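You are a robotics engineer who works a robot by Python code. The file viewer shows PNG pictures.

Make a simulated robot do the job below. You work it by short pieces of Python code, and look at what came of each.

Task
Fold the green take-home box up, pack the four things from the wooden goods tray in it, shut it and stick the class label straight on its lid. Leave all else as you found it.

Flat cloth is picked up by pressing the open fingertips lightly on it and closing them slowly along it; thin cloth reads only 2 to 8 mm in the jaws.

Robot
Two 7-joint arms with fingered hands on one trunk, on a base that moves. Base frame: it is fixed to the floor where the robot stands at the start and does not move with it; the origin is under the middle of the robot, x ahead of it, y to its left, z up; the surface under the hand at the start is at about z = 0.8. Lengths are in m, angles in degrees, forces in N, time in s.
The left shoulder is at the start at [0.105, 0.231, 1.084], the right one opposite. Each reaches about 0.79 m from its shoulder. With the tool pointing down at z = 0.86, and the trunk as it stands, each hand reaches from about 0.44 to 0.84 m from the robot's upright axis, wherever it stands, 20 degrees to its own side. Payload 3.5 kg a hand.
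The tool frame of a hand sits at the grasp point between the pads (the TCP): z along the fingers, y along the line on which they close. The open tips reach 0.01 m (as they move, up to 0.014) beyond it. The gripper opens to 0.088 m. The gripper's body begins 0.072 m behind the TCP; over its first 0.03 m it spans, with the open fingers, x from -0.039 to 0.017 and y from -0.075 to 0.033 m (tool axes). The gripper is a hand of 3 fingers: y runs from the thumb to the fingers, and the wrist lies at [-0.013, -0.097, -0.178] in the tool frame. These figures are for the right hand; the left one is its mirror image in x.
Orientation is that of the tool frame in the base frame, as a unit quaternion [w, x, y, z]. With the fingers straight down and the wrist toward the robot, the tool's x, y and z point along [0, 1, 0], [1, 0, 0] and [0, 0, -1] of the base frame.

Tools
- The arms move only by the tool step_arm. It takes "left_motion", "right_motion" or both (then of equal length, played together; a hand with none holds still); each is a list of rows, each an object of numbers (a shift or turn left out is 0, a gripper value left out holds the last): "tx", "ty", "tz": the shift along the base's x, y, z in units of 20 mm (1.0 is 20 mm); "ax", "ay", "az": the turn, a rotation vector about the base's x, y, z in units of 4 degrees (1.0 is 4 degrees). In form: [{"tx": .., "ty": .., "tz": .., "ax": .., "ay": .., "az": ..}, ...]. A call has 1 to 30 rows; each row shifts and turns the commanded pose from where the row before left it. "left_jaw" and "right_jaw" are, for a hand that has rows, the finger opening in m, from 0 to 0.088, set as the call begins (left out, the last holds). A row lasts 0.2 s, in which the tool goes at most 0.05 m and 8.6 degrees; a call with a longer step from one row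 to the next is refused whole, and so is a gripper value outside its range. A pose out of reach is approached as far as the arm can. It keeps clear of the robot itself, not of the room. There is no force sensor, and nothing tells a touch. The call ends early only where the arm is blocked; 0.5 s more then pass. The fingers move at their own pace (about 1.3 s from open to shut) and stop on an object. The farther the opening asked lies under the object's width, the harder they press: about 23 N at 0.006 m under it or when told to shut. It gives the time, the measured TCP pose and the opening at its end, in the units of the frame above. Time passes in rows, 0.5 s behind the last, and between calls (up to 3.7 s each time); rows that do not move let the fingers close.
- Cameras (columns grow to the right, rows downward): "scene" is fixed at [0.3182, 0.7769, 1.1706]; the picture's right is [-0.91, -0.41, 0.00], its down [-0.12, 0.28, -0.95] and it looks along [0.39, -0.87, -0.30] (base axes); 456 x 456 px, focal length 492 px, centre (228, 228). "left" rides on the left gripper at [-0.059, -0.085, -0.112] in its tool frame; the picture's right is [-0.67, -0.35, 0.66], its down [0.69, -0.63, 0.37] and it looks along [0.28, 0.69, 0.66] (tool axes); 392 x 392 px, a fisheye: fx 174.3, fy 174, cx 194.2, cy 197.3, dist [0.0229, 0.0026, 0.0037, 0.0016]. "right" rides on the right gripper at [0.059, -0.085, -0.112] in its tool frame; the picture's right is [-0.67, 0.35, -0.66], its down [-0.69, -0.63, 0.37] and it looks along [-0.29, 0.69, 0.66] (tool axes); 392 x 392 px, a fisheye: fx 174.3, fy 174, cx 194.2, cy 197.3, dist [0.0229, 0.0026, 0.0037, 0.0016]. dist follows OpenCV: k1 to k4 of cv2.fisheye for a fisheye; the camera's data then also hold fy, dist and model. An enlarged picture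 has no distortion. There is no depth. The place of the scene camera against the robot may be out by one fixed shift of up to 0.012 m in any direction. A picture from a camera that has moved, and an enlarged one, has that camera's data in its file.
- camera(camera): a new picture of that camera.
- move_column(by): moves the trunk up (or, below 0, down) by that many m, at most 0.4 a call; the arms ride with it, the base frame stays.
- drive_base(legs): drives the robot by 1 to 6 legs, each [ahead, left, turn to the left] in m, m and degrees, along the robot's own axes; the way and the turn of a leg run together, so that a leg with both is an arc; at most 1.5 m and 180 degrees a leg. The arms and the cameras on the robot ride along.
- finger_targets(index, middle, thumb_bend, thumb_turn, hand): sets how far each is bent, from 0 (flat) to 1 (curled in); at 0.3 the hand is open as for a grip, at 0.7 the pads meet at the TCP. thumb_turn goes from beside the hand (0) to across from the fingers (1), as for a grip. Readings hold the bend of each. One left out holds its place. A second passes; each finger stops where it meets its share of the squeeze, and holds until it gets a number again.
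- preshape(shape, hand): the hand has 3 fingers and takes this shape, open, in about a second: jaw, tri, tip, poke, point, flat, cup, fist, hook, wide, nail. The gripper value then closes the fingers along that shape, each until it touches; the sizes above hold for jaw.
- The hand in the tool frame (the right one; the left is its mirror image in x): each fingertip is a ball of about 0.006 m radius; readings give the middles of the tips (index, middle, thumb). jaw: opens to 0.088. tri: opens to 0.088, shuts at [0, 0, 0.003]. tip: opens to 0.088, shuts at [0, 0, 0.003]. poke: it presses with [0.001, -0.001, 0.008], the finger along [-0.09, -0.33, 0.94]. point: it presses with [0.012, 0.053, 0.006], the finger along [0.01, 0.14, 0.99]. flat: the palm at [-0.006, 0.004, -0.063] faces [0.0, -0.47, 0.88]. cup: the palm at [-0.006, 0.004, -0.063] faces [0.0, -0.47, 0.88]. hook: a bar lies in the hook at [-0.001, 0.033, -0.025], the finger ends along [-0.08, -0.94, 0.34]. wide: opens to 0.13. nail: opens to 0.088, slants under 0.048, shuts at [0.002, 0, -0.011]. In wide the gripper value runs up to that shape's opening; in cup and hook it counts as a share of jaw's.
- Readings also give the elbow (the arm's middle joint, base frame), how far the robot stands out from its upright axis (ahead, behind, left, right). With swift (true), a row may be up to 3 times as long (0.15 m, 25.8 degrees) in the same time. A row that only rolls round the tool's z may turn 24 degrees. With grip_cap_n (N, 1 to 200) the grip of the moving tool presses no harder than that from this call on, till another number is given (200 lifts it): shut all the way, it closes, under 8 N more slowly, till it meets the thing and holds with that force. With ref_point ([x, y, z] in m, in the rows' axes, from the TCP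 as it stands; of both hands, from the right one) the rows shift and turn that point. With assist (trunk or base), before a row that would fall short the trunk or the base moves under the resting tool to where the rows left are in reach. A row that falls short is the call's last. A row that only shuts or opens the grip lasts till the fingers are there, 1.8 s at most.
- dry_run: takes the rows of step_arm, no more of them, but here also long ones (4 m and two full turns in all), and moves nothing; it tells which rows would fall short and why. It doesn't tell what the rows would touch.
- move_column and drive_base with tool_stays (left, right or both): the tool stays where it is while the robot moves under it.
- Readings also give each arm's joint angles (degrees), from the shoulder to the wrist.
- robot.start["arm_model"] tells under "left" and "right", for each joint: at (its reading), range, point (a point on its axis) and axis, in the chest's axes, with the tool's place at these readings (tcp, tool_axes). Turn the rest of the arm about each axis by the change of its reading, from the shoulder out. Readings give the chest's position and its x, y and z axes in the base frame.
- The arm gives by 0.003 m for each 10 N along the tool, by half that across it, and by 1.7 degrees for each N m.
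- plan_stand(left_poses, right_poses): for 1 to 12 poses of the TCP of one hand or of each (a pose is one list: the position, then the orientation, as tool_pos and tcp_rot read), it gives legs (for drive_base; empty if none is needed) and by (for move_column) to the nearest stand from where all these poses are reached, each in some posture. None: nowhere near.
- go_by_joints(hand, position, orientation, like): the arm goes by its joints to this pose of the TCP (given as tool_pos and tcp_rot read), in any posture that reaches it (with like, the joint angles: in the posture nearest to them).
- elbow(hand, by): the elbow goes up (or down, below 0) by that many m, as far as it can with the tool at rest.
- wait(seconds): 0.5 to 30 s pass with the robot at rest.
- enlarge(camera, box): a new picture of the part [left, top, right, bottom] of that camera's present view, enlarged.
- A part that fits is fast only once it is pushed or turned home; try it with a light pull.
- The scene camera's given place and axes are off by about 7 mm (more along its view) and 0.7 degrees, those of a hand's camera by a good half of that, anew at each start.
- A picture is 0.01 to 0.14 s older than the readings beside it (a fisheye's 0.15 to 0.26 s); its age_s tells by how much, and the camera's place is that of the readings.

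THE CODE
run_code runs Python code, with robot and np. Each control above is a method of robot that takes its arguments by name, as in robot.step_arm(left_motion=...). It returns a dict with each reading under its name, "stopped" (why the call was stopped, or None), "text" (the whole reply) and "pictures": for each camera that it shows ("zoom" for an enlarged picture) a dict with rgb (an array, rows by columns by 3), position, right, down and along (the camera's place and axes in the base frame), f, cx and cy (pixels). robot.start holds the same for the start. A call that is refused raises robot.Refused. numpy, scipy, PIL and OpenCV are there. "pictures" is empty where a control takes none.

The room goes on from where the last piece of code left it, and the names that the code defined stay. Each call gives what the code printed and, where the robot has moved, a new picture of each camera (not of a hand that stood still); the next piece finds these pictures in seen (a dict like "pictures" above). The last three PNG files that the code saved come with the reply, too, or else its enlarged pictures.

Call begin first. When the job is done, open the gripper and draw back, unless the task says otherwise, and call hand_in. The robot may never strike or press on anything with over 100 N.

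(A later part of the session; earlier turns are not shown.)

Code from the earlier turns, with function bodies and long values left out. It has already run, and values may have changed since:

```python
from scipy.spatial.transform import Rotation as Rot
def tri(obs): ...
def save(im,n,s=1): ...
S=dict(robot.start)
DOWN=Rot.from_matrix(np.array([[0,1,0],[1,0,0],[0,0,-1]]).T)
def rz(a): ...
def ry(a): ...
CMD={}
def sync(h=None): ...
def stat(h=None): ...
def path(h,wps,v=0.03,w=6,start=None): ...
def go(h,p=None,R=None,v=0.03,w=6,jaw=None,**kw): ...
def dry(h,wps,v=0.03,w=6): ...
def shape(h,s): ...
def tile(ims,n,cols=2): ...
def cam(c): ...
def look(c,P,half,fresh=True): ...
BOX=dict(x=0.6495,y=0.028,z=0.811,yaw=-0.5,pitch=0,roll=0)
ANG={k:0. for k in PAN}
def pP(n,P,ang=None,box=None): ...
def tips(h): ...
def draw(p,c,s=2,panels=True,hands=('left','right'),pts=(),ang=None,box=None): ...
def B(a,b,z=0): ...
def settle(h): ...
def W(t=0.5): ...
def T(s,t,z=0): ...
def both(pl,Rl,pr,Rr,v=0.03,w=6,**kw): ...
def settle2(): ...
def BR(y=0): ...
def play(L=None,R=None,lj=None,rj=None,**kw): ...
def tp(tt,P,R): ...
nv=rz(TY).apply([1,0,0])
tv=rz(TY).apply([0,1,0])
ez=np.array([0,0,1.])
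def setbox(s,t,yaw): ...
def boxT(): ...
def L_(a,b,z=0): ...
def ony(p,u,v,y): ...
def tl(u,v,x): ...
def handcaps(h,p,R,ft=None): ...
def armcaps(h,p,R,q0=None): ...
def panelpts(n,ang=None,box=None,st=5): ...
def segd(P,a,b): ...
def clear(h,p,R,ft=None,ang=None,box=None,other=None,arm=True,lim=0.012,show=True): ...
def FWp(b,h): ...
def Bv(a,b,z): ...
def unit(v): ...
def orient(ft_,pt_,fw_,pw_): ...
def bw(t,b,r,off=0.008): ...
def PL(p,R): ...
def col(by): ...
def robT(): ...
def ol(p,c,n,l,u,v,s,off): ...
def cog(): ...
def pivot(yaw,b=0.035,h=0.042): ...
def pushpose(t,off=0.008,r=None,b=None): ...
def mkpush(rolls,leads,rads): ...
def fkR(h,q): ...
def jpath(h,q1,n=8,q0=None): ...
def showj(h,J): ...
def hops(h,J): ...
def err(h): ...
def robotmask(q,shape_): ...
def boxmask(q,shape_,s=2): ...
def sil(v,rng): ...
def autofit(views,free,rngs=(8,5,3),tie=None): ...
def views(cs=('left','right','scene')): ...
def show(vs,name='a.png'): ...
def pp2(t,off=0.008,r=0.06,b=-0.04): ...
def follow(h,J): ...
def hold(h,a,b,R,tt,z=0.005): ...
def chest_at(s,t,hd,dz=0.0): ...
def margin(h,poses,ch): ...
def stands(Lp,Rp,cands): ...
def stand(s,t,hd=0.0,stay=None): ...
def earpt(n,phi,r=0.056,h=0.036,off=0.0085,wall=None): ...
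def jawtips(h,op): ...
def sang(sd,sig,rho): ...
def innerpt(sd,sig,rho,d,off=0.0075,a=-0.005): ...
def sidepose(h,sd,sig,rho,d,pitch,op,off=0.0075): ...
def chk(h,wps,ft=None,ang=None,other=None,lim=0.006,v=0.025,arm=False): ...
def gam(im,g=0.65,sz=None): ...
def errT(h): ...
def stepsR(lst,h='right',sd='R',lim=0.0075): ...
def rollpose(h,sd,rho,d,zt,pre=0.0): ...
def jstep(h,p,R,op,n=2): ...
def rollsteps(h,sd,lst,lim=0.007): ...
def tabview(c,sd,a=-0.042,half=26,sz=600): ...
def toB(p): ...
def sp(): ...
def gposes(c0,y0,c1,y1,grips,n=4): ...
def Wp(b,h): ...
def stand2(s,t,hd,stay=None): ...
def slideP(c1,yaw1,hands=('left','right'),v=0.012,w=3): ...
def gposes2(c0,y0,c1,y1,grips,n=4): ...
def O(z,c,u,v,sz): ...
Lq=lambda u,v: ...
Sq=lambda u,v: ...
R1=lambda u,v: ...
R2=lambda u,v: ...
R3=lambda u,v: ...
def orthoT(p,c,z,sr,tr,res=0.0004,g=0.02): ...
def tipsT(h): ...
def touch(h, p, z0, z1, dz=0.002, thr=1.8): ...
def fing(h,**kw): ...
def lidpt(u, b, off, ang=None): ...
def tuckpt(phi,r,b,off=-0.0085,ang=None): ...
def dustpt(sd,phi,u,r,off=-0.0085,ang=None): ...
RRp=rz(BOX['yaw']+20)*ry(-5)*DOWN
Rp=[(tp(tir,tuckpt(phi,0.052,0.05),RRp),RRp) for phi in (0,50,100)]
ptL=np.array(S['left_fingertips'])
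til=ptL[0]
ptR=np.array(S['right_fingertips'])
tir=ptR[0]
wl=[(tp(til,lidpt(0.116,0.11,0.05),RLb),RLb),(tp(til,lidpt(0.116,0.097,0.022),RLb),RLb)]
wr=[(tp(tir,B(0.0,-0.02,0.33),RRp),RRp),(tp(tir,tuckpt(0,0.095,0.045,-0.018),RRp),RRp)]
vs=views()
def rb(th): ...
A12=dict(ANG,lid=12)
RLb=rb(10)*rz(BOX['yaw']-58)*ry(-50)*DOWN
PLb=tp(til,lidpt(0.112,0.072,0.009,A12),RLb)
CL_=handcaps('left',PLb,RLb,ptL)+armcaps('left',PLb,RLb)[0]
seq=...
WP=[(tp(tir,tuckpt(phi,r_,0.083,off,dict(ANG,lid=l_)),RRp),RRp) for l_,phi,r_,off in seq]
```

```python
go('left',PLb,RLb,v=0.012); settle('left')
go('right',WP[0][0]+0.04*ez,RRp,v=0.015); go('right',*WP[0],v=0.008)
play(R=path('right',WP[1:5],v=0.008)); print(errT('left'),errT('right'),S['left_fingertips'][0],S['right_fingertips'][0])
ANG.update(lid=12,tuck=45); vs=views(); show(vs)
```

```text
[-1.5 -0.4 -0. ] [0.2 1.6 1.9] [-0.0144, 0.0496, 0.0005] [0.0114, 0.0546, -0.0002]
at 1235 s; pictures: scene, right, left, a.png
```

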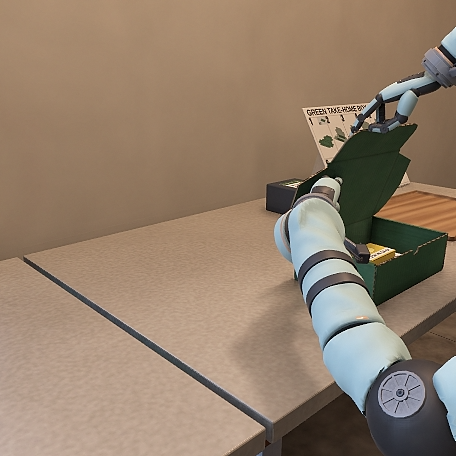

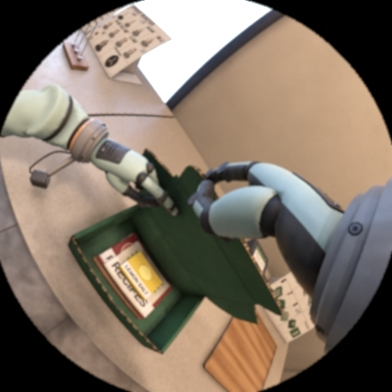

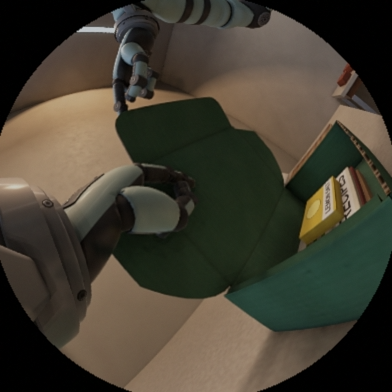

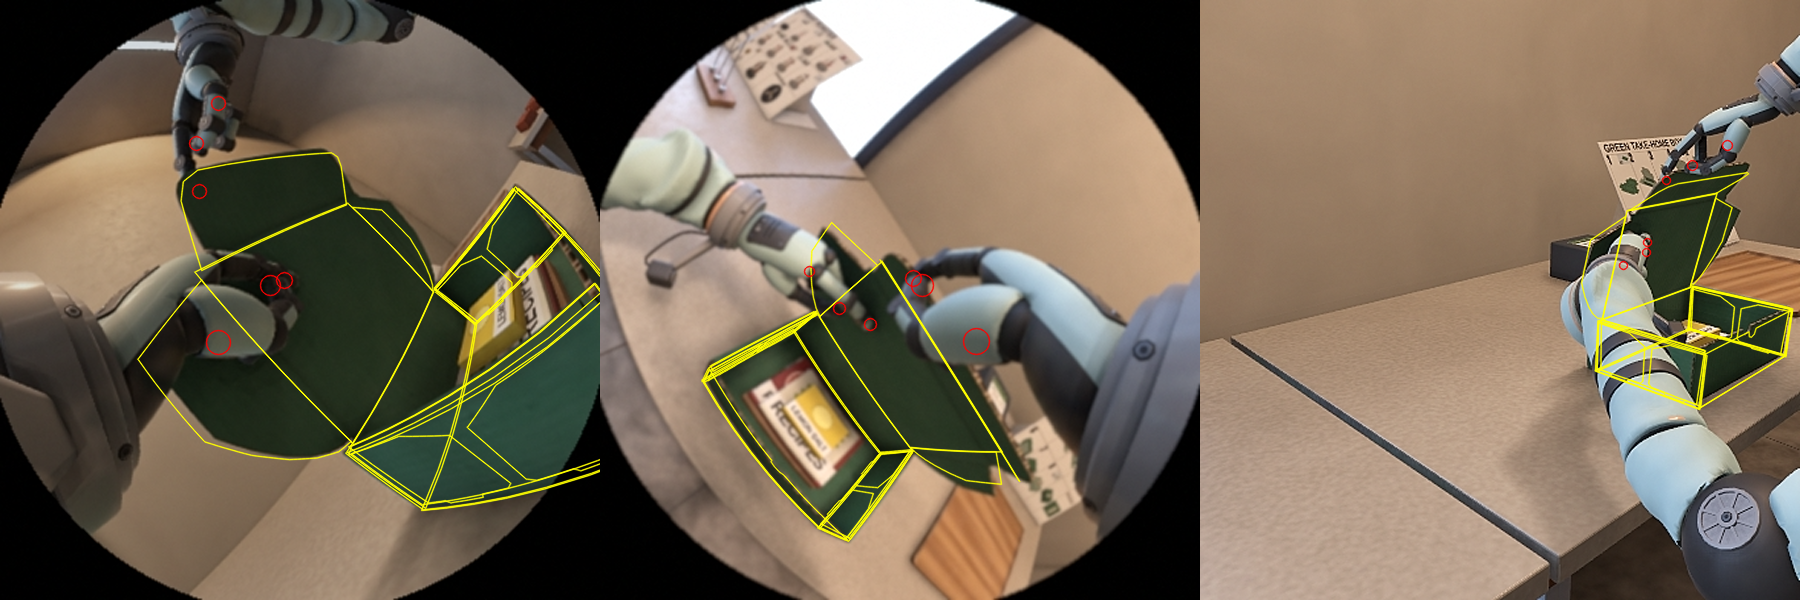

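```python
autofit(vs,['x','y','yaw','back','lid','tuck','dustL','dustR'],rngs=(8,5,3)); show(vs)
```

```text
fit {'x': 0.4218, 'y': -0.1123, 'yaw': -24.8, 'back': 90.4, 'lid': 17.9, 'tuck': 22.4, 'dustL': 19.1, 'dustR': 1.6} [0.4322 0.0614] med 1.04 {'base': 23, 'front': 31, 'back': 1, 'lid': 3, 'tuck': 52, 'feL': 4, 'beL': 7, 'sideL': 21, 'spineL': 13, 'dustL': 4, 'feR': 15, 'beR': 4, 'sideR': 64, 'spineR': 43, 'innerR': 28, 'dustR': 48}
at 1235 s; pictures: a.png
```

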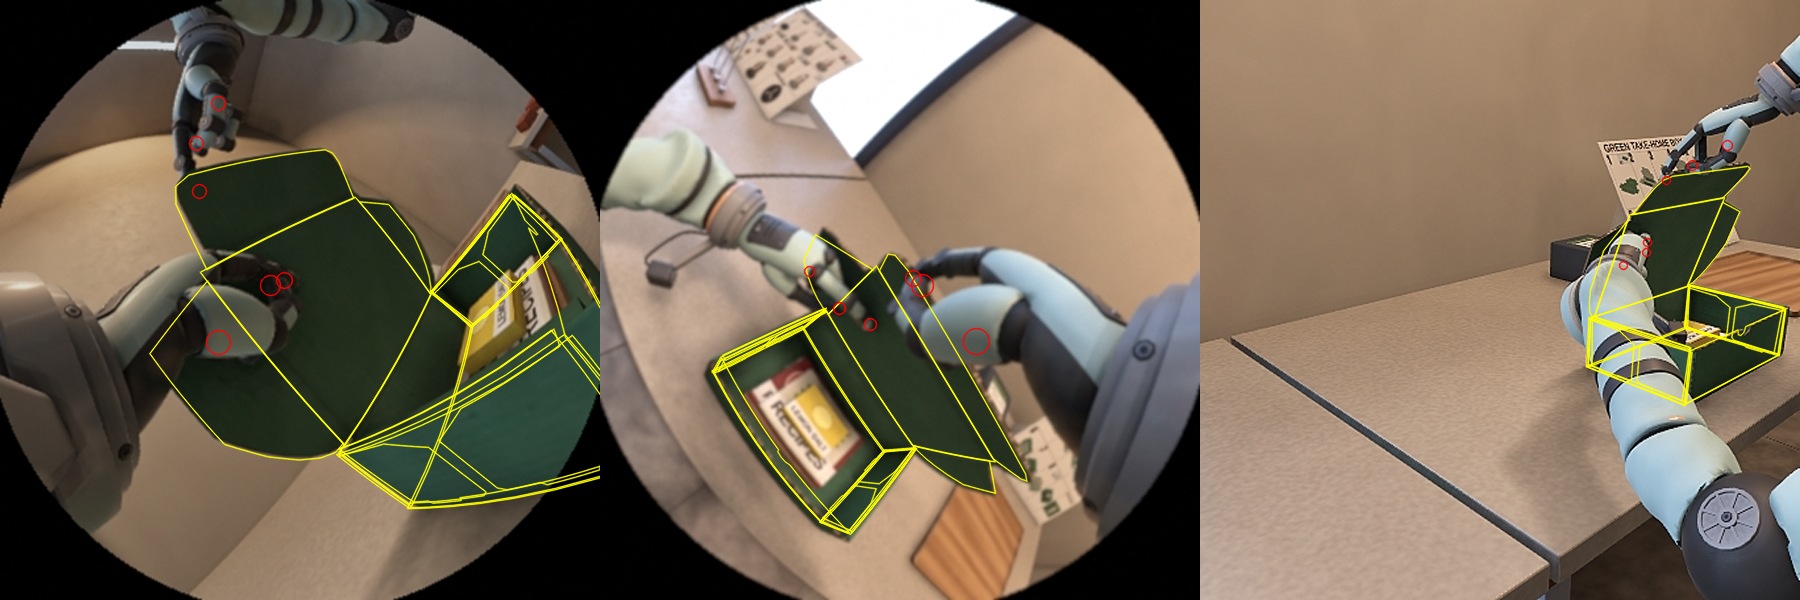

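```python
ANG.update(dustL=0,dustR=0,back=90,lid=18.5,tuck=27)
ims=[]
for tgt in ((40,52),(65,76)):
    W_=[(tp(tir,tuckpt(phi,0.051,0.08,-0.0085,dict(ANG,lid=ANG['lid']+1.5)),RRp),RRp) for phi in tgt]
    play(R=path('right',W_,v=0.006)); print(errT('left'),errT('right'),S['left_fingertips'][0],S['right_fingertips'][0])
    ANG['tuck']=tgt[-1]-4; ANG['lid']+=2; vs=views(); autofit(vs,['x','y','yaw','lid','tuck'],rngs=(8,5,3))
    ims+=[draw(v,v['cam'],588/v['rgb'].shape[0]) for v in vs]
tile(ims,'a.png',3)
```

```text
[-0.6 -0.3 -2.6] [-0.3  2.4  3.1] [-0.01, 0.0507, -0.0001] [0.0116, 0.0516, 0.0004]
fit {'x': 0.427, 'y': -0.1201, 'yaw': -20.1, 'lid': 24.8, 'tuck': 29.4} [0.44   0.0563] med 1.04 {'base': 8, 'lid': 4, 'tuck': 32, 'feL': 1, 'beL': 2, 'sideL': 7, 'spineL': 7, 'dustL': 5, 'sideR': 25, 'spineR': 27, 'innerR': 12, 'dustR': 12}
[-0.7 -2.3 -2.9] [-0.2  0.4  3.5] [-0.0099, 0.0533, 0.0003] [0.0116, 0.0516, 0.0004]
fit {'x': 0.4362, 'y': -0.1264, 'yaw': -19.7, 'lid': 32.5, 'tuck': 56.2} [0.4509 0.0541] med 0.78 {'base': 4, 'lid': 7, 'tuck': 48, 'feL': 2, 'beL': 2, 'sideL': 8, 'spineL': 10, 'sideR': 8, 'spineR': 9, 'innerR': 5, 'dustR': 8}
at 1239 s; pictures: scene, right, left, a.png
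```

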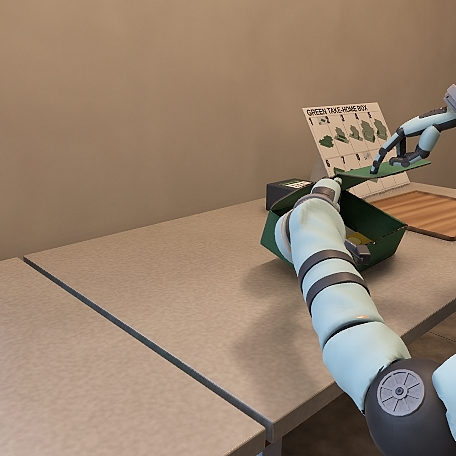

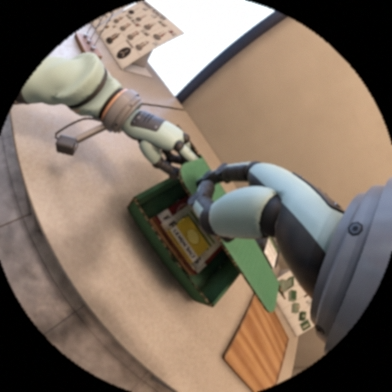

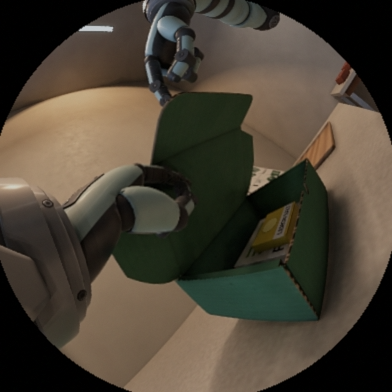

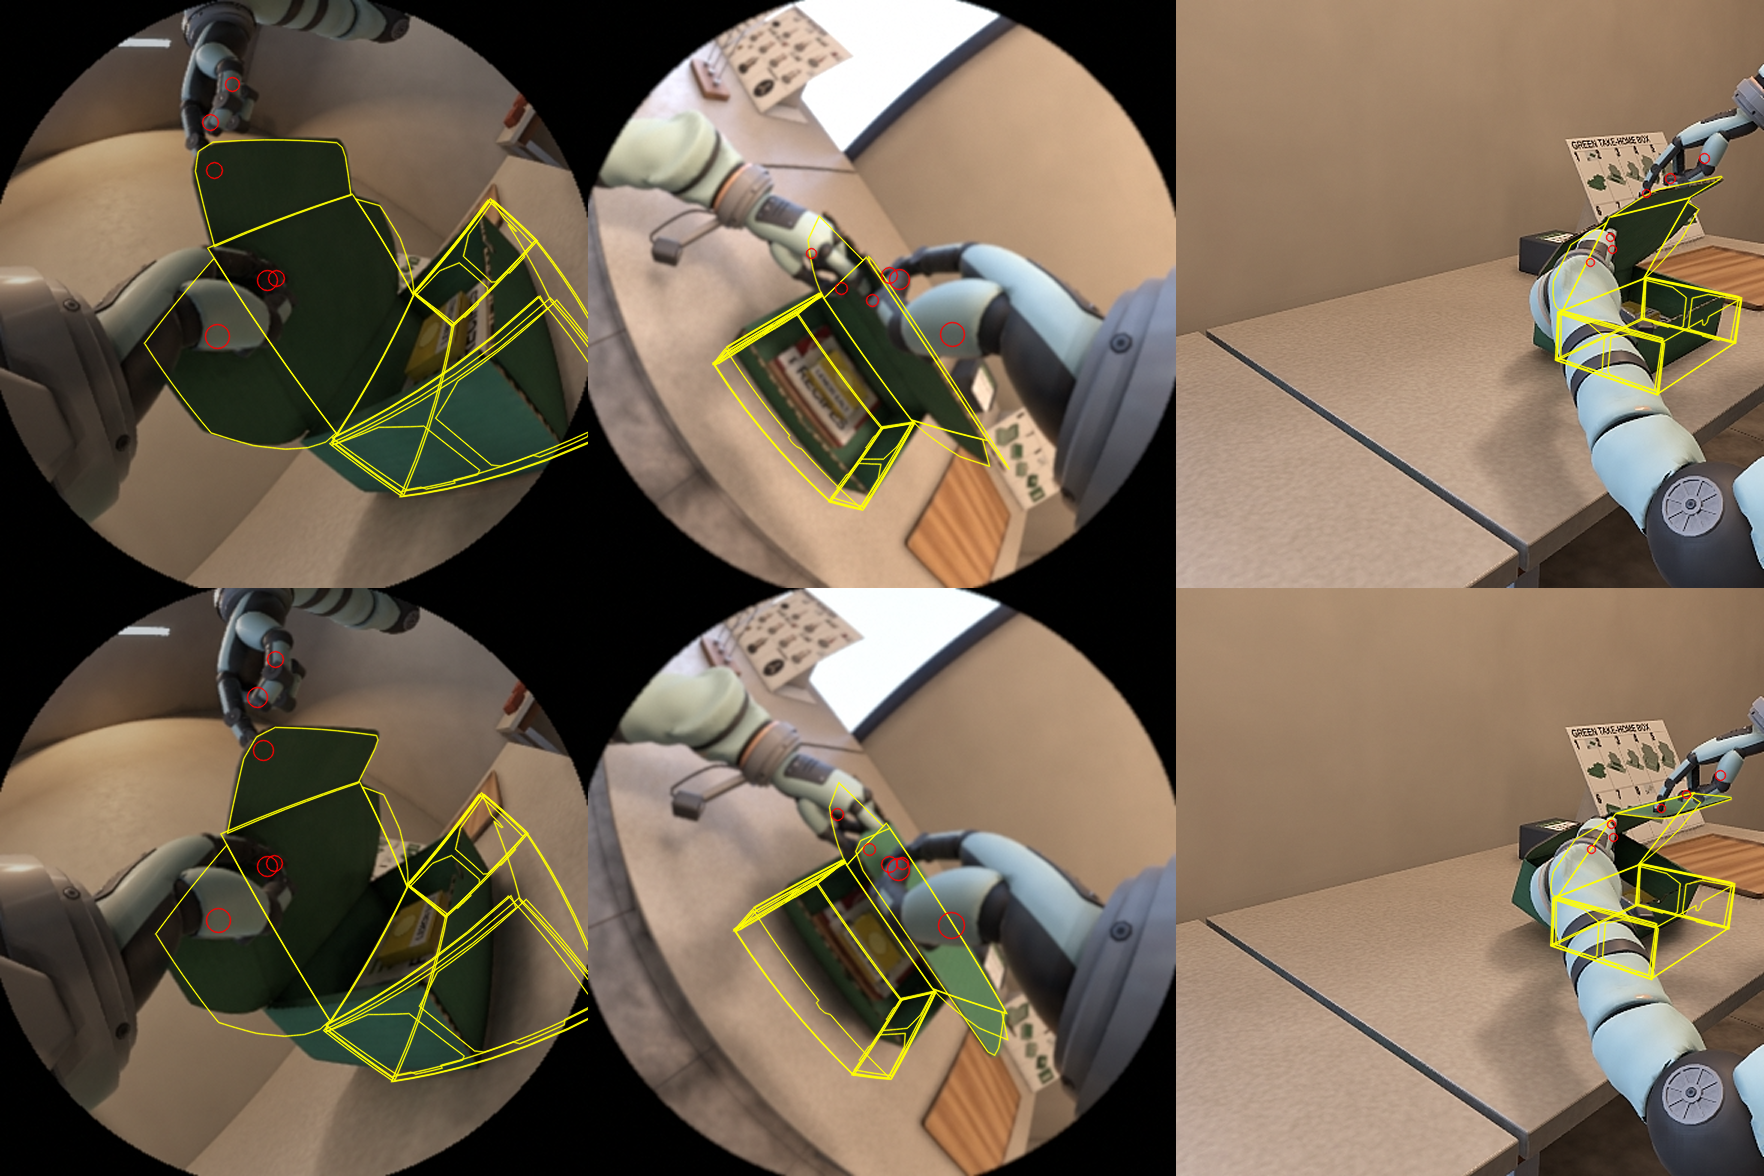

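```python
p_now=CMD['right'][0].copy()
back=[(p_now+(WP[4][0]-p_now)*f,RRp) for f in (0.33,0.66,1.0)]
ims=[]
for w_ in back:
    go('right',*w_,v=0.003); ims.append(gam(cam('left')['rgb'],0.7,500))
play(R=path('right',[WP[3],WP[2],WP[1]],v=0.004)); ims.append(gam(cam('left')['rgb'],0.7,500))
go('right',CMD['right'][0]+0.02*nv+0.03*ez,v=0.008)
tile(ims,'t.png',4)
```

```text
at 1251 s; pictures: scene, right, left, t.png
```

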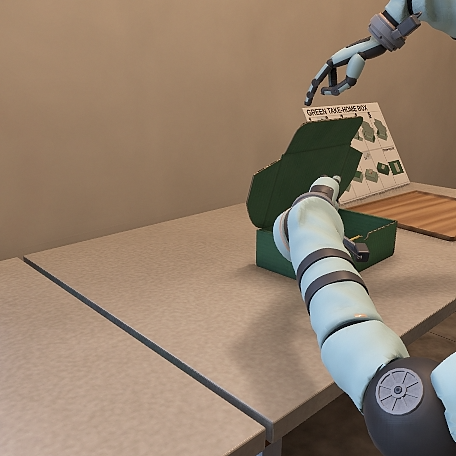

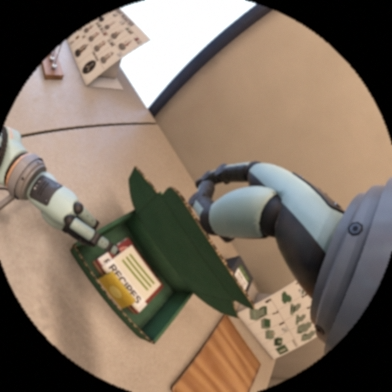

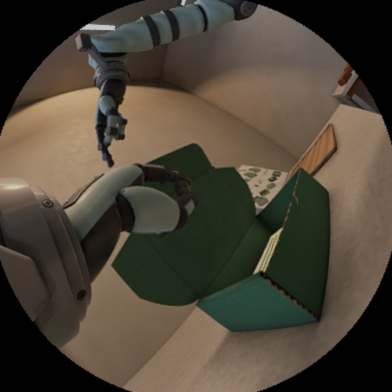

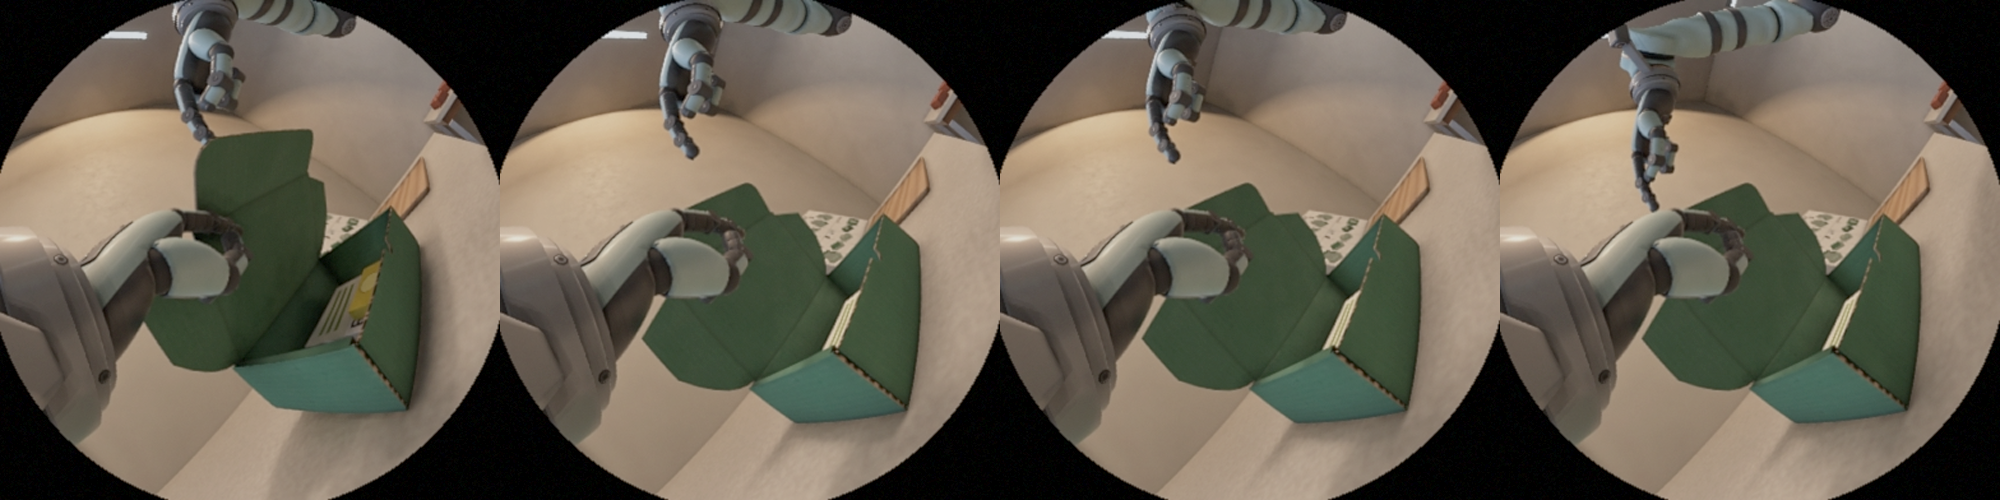

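```python
go('left',CMD['left'][0]+0.05*tv-0.02*nv+0.01*ez,v=0.015)
setbox(0.50,0.055,-22); ANG.update(lid=10,tuck=5)
vs=views(); autofit(vs,['x','y','yaw','lid','tuck'],rngs=(14,10,7,4,3)); show(vs)
save(gam(look('right',B(0,0,0.03),50)['rgb'],0.6,900),'b.png')
```

```text
fit {'x': 0.5103, 'y': -0.1548, 'yaw': -21.2, 'lid': 16.9, 'tuck': 15.9} [0.5302 0.0569] med 0.96 {'base': 55, 'front': 50, 'back': 13, 'lid': 6, 'tuck': 74, 'feL': 2, 'beL': 19, 'sideL': 45, 'spineL': 16, 'innerL': 2, 'dustL': 37, 'feR': 22, 'beR': 5, 'sideR': 63, 'spineR': 43, 'innerR': 25, 'dustR': 43}
at 1252 s; pictures: scene, left, a.png, b.png
```

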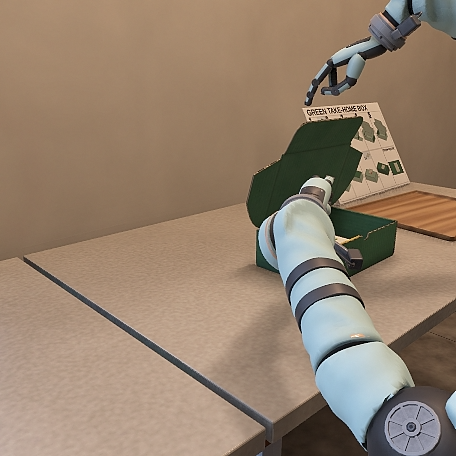

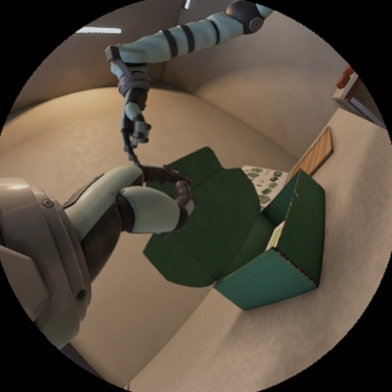

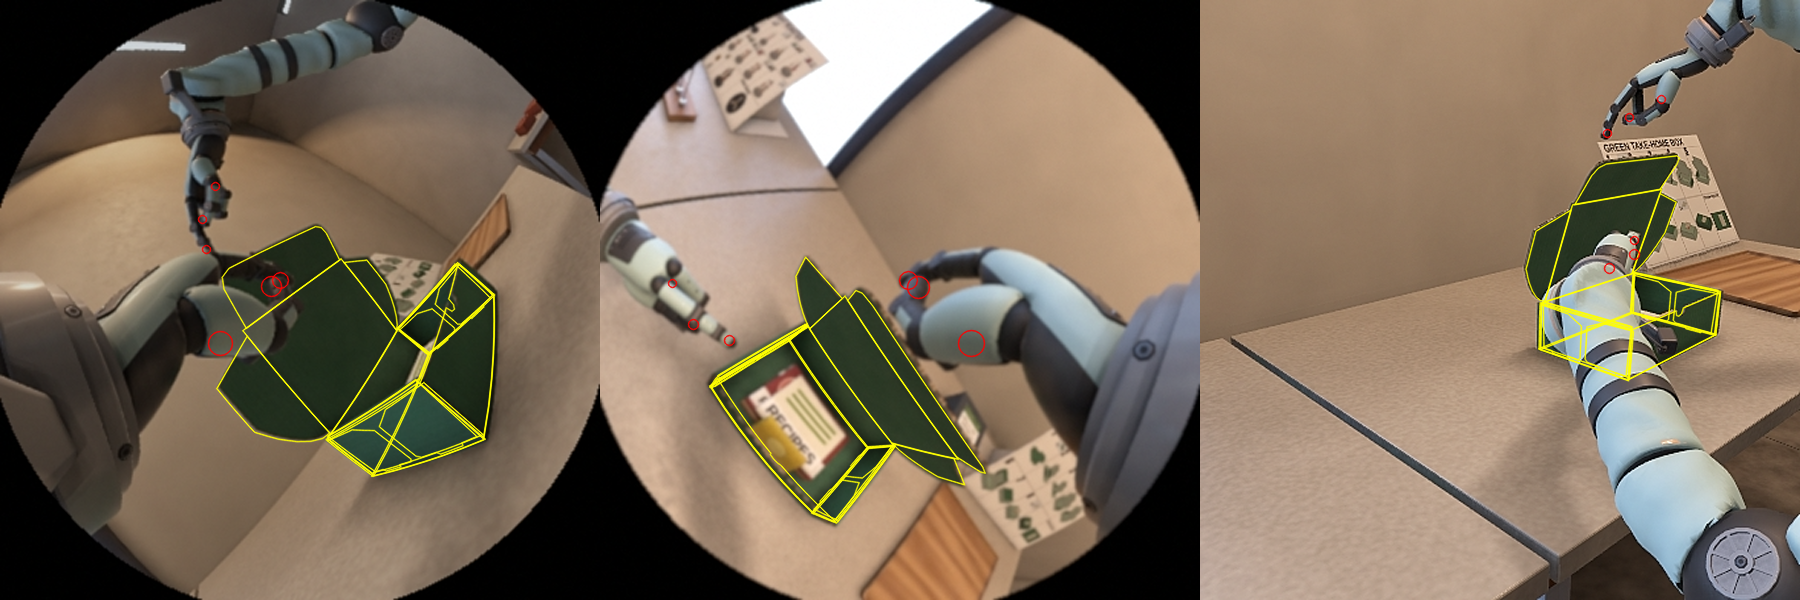

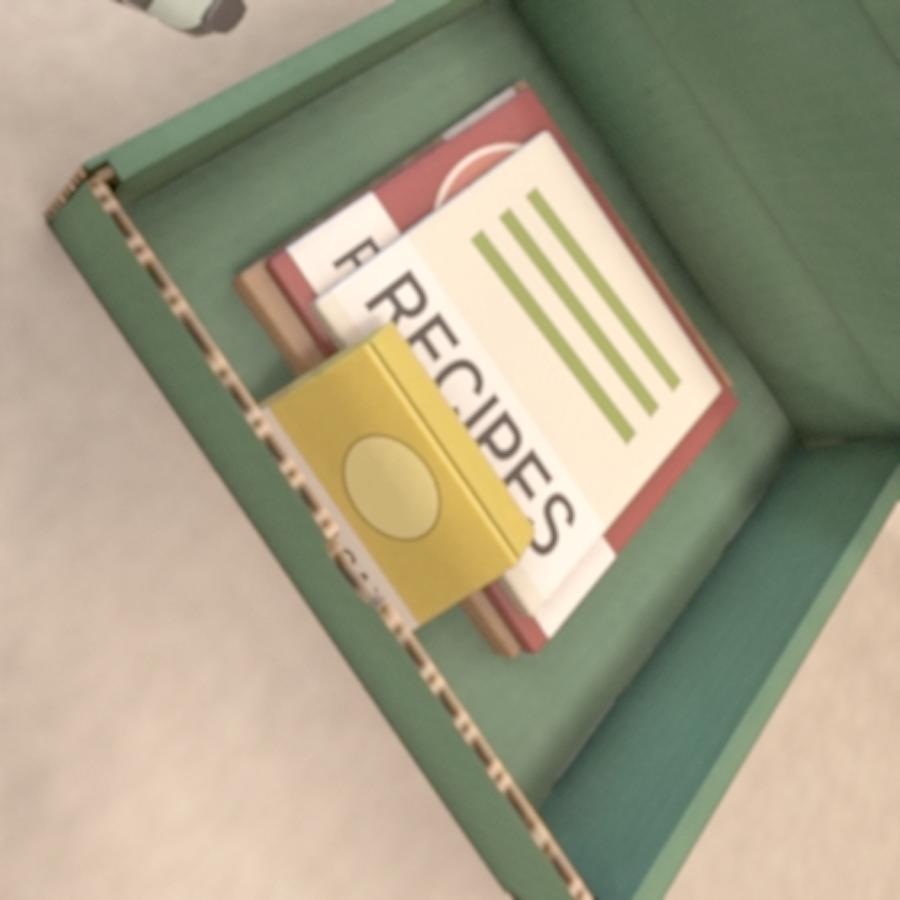

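```python
both(T(0.40,0.26,0.17),rz(BOX['yaw']-70)*ry(-5)*DOWN,T(0.40,0.0,0.33),None,v=0.02)
go('right',T(0.38,0.02,0.20),rz(BOX['yaw']+50)*DOWN,v=0.02)
shape('right','wide'); shape('left','jaw'); sync()
stand2(-0.10,0.13,0,'both')
go('right',B(-0.058,-0.015,0.115),BR(90),v=0.02,jaw=0.098); go('left',B(-0.03,0.17,0.12),BR(-90),jaw=0.04); settle2()
vs=views(); autofit(vs,['x','y','yaw','lid','tuck'],rngs=(5,3))
za=look('right',B(-0.05,0,0.03),50); zb=look('left',B(-0.05,0,0.03),36)
tile([gam(za['rgb'],0.6,800),gam(zb['rgb'],0.6,800)],'t.png')
```

```text
right wide [0.14, 0.18, 0.01, 0.89] [[0.0051, 0.0698, -0.0125], [-0.0088, 0.068, -0.0099], [0.002, -0.0671, -0.0096]] 0.1089
left jaw [0.3, 0.37, 0.33, 0.96] [[-0.0057, 0.0489, 0.0018], [0.0088, 0.0414, 0.0041], [-0.0001, -0.0443, 0.0027]] 0.0804
None [-0.0449, 0.159, -23.3]
robot T (array([-0.103,  0.129]), -0.3)
fit {'x': 0.5117, 'y': -0.1558, 'yaw': -21.4, 'lid': 16.8, 'tuck': 18.8} [0.5319 0.0565] med 1.09 {'base': 35, 'front': 32, 'lid': 1, 'tuck': 27, 'feL': 7, 'sideL': 24, 'spineL': 2, 'innerL': 5, 'dustL': 2, 'feR': 8, 'beR': 1, 'sideR': 24, 'spineR': 19, 'innerR': 7, 'dustR': 16}
at 1267 s; pictures: scene, right, left, t.png
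```

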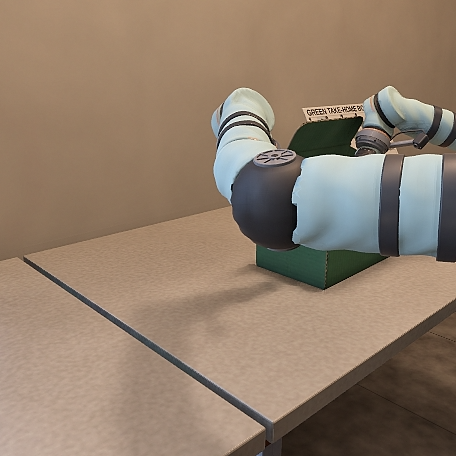

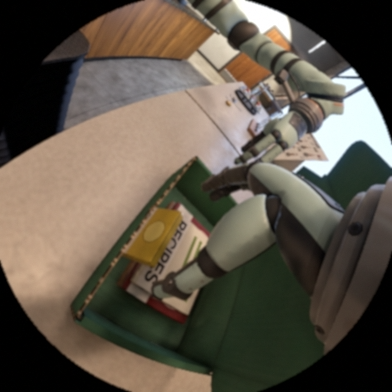

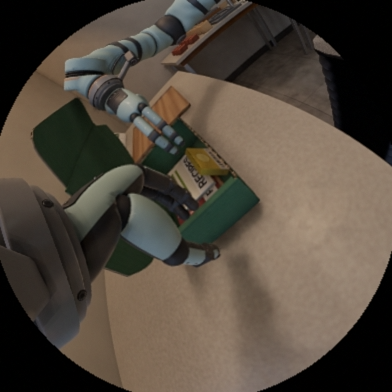

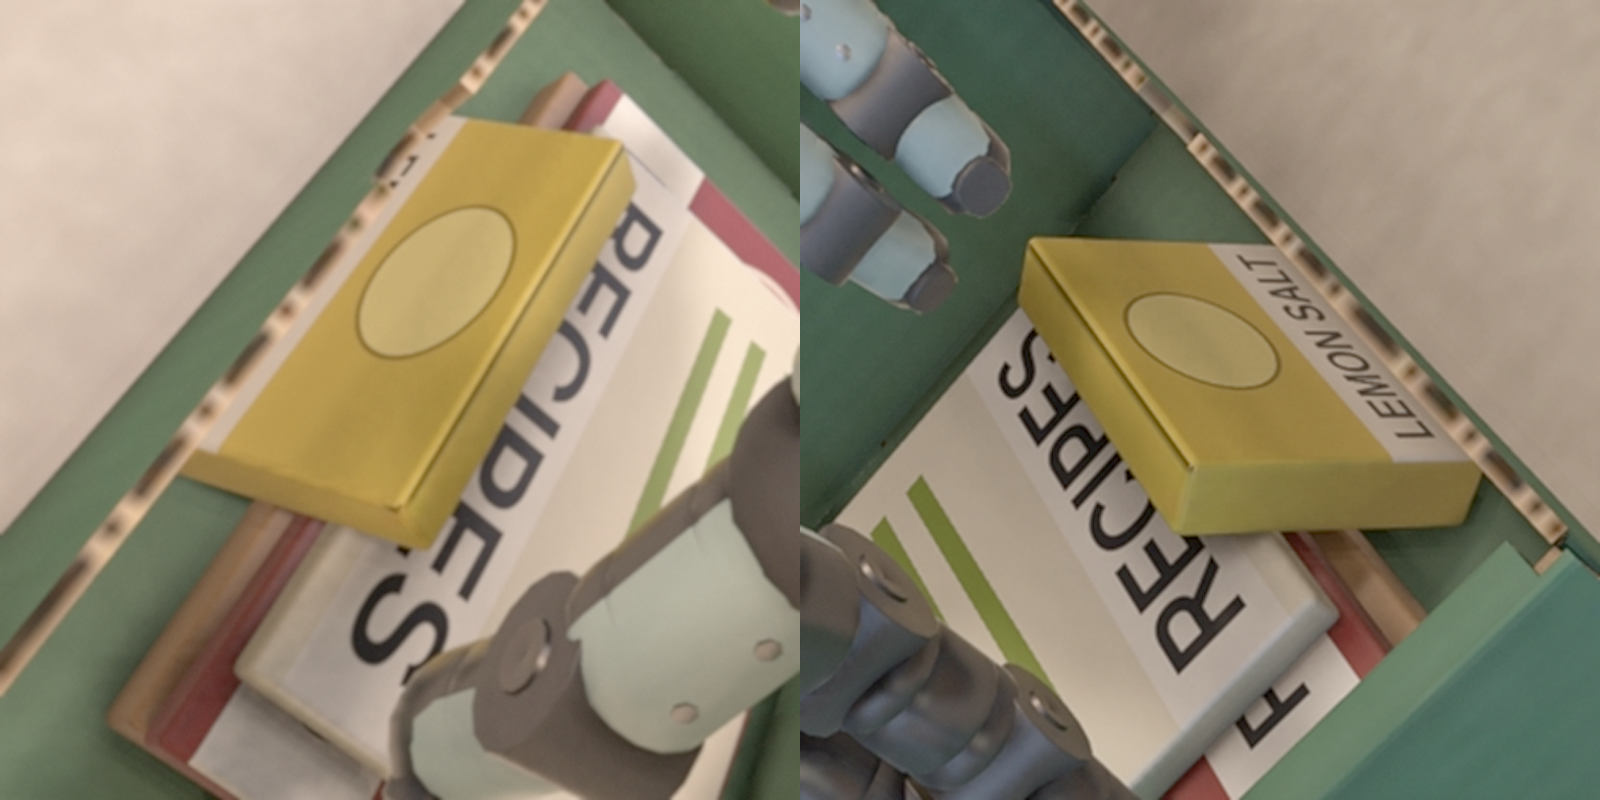

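```python
Ra=lambda u,v:O(za,'right',u,v,800); Lb=lambda u,v:O(zb,'left',u,v,800)
for nm,o in [('top back L',[Ra(622,143),Lb(390,465)]),('top back R',[Ra(400,510),Lb(228,240)]),('bot back L',[Ra(636,188),Lb(378,535)]),('bot back R',[Ra(430,548),Lb(218,298)]),('label L',[Ra(468,118),Lb(594,461)]),('label R',[Ra(215,452),Lb(407,243)]),('booklet nearL',[Ra(600,128),Lb(535,608)])]:
    X,e=tri(o); print(nm,np.round(toB(X),4),np.round(e,4))
```

```text
top back L [-0.0505  0.0431  0.0536] [0.001 0.001]
top back R [-0.0502 -0.0364  0.0532] [0.001 0.001]
bot back L [-0.0403  0.0434  0.0462] [0.0013 0.0013]
bot back R [-0.0406 -0.0359  0.0471] [0.0013 0.0013]
label L [-0.071   0.0436  0.024 ] [0.0008 0.0008]
label R [-0.071  -0.0363  0.0234] [0.0011 0.0011]
booklet nearL [-0.0487  0.062   0.029 ] [0.0024 0.0024]
at 1267 s; pictures: none, as the robot has not moved
```

```python
Rs=rb(10)*BR(90); ftw=np.array([[0.005,0.053,0.0025],[-0.009,0.053,0.0035],[0,-0.054,0.002]]); tg=np.array([-0.001,0,0.005])
G0=B(-0.053,0.0037,0.0395)
for P in (G0,G0+Bv(0.006,0,0.032),G0+Bv(0.034,0,0.030),B(0.004,0.0037,0.037)):
    clear('right',tp(tg,P,Rs),Rs,ftw,lim=0.008)
go('right',tp(tg,G0+0.045*ez,Rs),Rs,v=0.01,jaw=0.095); settle('right')
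go('right',tp(tg,G0,Rs),v=0.005); print(S['right_opening'],errT('right'),np.round([toB(t) for t in tips('right')],4).tolist())
tile([gam(look('right',B(-0.05,0,0.04),75)['rgb'],0.6,700),gam(look('left',B(-0.05,0.03,0.04),24)['rgb'],0.6,700)],'t.png')
```

```text
right ik 0.00 [71, 43, -44, 87, 111, -82, -23] [(6, 'idx1', 'front'), (6, 'idx2', 'front')]
right ik 0.00 [75, 44, -43, 86, 114, -85, -21] []
right ik 0.00 [78, 41, -44, 77, 116, -86, -27] [(-4, 'fore', 'tuck'), (-2, 'wrist', 'tuck')]
right ik 0.00 [78, 36, -45, 67, 114, -83, -35] [(-4, 'fore', 'tuck'), (-1, 'wrist', 'tuck'), (4, 'fore', 'lid'), (6, 'wrist', 'lid')]
0.0938 [-0.9 -0.9  0.8] [[-0.0595, 0.0554, 0.0432], [-0.0465, 0.055, 0.0464], [-0.0559, -0.0503, 0.0459]]
at 1272 s; pictures: scene, right, t.png
```

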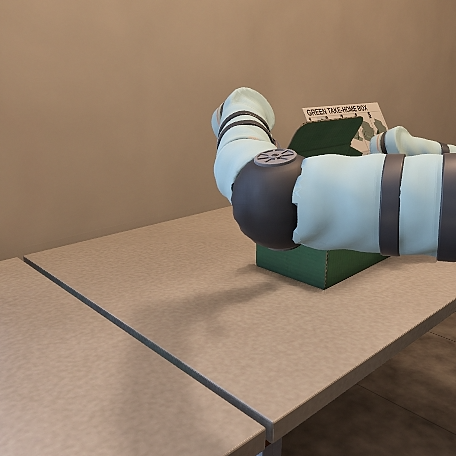

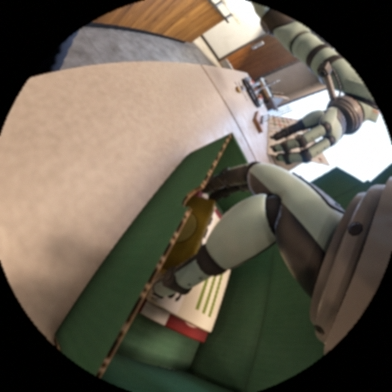

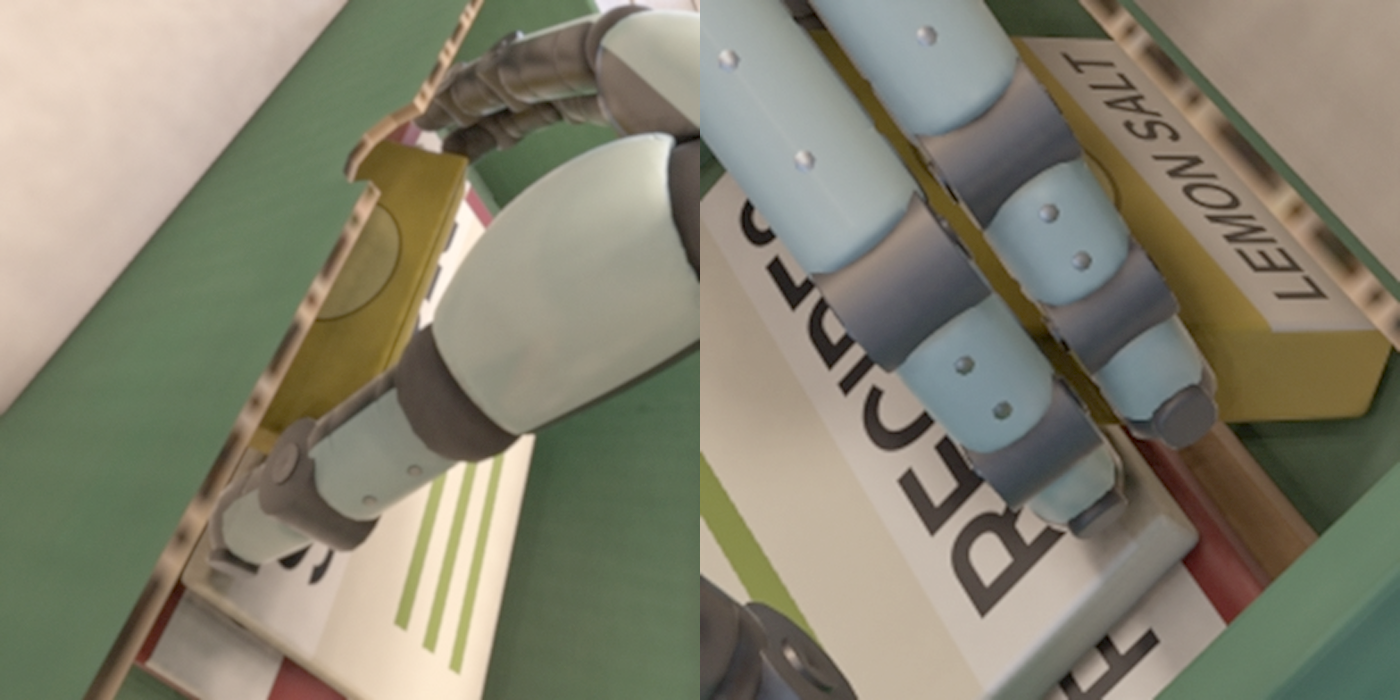

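```python
go('right',CMD['right'][0]+Bv(0.0018,0,-0.0015),v=0.002)
play(R=[CMD['right']]*9,rj=0.066,grip_cap_n=6); print(S['right_opening'],errT('right'),np.round([toB(t) for t in tips('right')],4).tolist())
p0=CMD['right'][0].copy()
go('right',p0+Bv(0.003,0,0.012),v=0.004); print(S['right_opening']); ia=gam(look('left',B(-0.05,0.03,0.05),30)['rgb'],0.6,700)
if S['right_opening']>0.073:
    go('right',p0+Bv(0.006,0,0.034),v=0.005); print(S['right_opening'])
tile([ia,gam(look('left',B(-0.05,0.03,0.05),30)['rgb'],0.6,700)],'t.png')
```

```text
0.0743 [-0.2  1.7  3. ] [[-0.0563, 0.047, 0.0422], [-0.0429, 0.0483, 0.0445], [-0.0538, -0.0428, 0.0435]]
0.0743
0.0743
at 1277 s; pictures: scene, right, t.png
```

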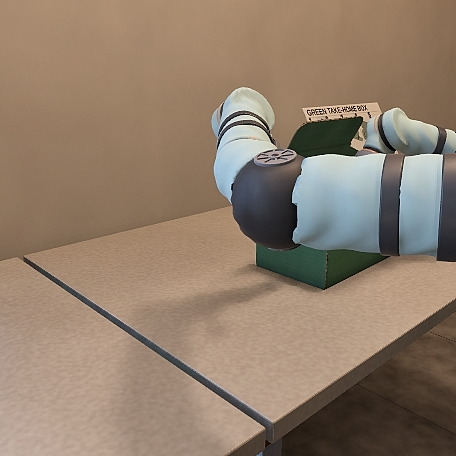

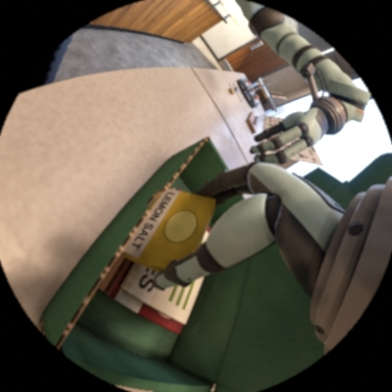

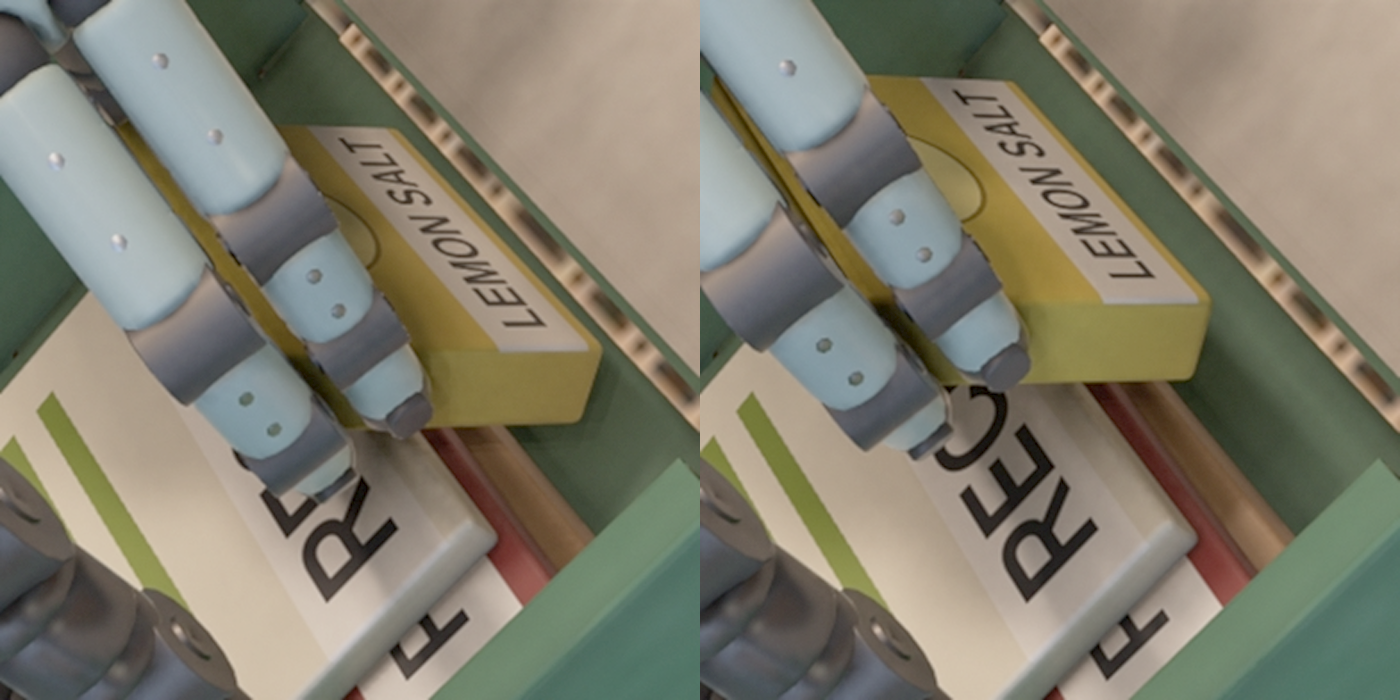

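```python
Gp=lambda a,z: tp(tg,B(a,0.002,z),Rs)
print(np.round(toB(CMD['right'][0]+Rs.apply(tg)),4))
go('right',Gp(-0.015,0.072),v=0.006); go('right',Gp(-0.015,0.0645),v=0.003); print(errT('right'))
ims=[gam(look('left',B(-0.02,0.03,0.04),34)['rgb'],0.6,600)]
for th in (50,38,26,15):
    go('right',Gp(-0.034+0.040*np.cos(np.radians(th)),0.0295+0.040*np.sin(np.radians(th))),v=0.003); print(th,errT('right'),S['right_opening'])
    if th in (38,15): ims.append(gam(look('left',B(-0.02,0.03,0.04),34)['rgb'],0.6,600))
tile(ims,'t.png',3)
```

```text
[-0.0452  0.0037  0.072 ]
[0.1 0.7 2.9]
50 [-1.1  1.2  2.7] 0.0774
38 [-0.2  0.3  1.9] 0.0776
26 [-0.4  0.1  2.7] 0.0744
15 [-0.8 -0.7  1.7] 0.0739
at 1284 s; pictures: scene, right, t.png
```

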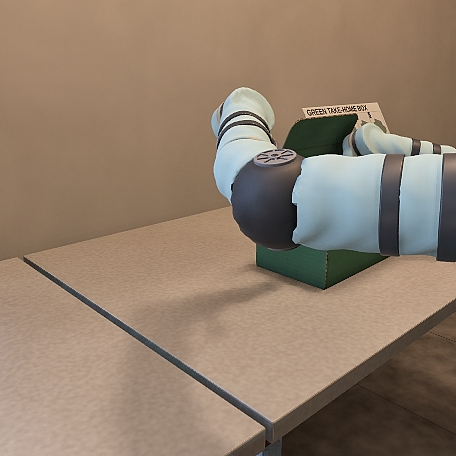

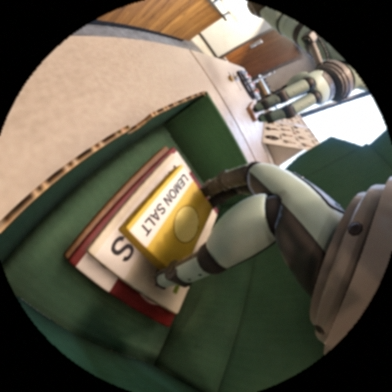

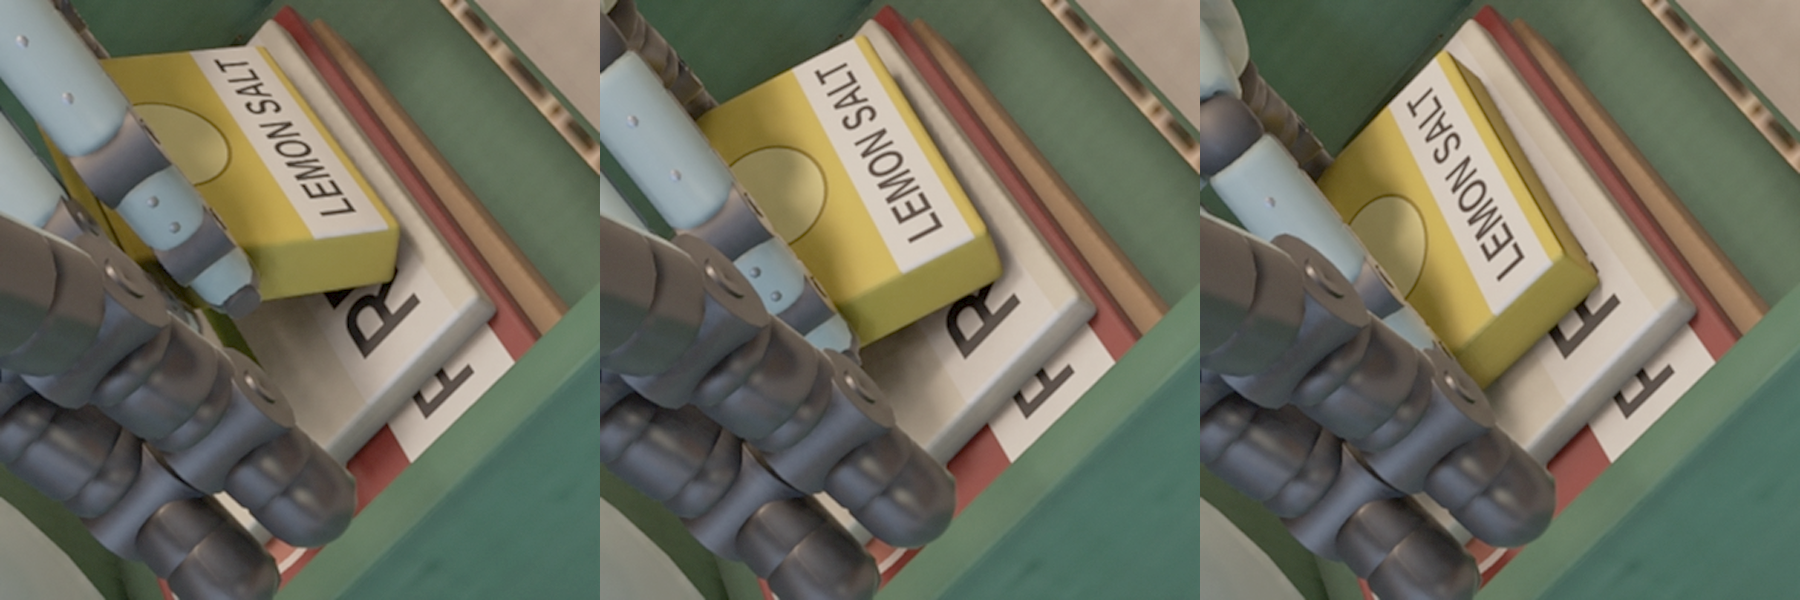

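```python
play(R=[CMD['right']]*5,rj=0.094,grip_cap_n=200)
go('right',Gp(-0.012,0.062),v=0.006); go('right',Gp(-0.05,0.10),v=0.012); go('right',Gp(-0.09,0.14),v=0.02)
shape('right','jaw'); sync()
go('right',B(-0.13,-0.01,0.24),rz(BOX['yaw']+10)*ry(-10)*DOWN,jaw=0.035); settle('right')
vs=views(); autofit(vs,['x','y','yaw','lid','tuck'],rngs=(6,4,3)); show(vs)
save(gam(look('right',B(-0.0,0,0.03),45)['rgb'],0.6,700),'b.png')
```

```text
right jaw [0.31, 0.3, 0.36, 0.97] [[0.0048, 0.05, 0.0023], [-0.0084, 0.0507, 0.0026], [0.0005, -0.0499, 0.0008]] 0.0794
fit {'x': 0.5116, 'y': -0.1528, 'yaw': -20.9, 'lid': 17.7, 'tuck': 13.9} [0.5307 0.0592] med 1.37 {'base': 81, 'front': 69, 'back': 2, 'lid': 1, 'tuck': 40, 'feL': 21, 'beL': 7, 'sideL': 44, 'spineL': 15, 'innerL': 8, 'dustL': 8, 'feR': 14, 'beR': 1, 'sideR': 31, 'spineR': 16, 'innerR': 17, 'dustR': 15}
at 1295 s; pictures: scene, right, a.png, b.png
```

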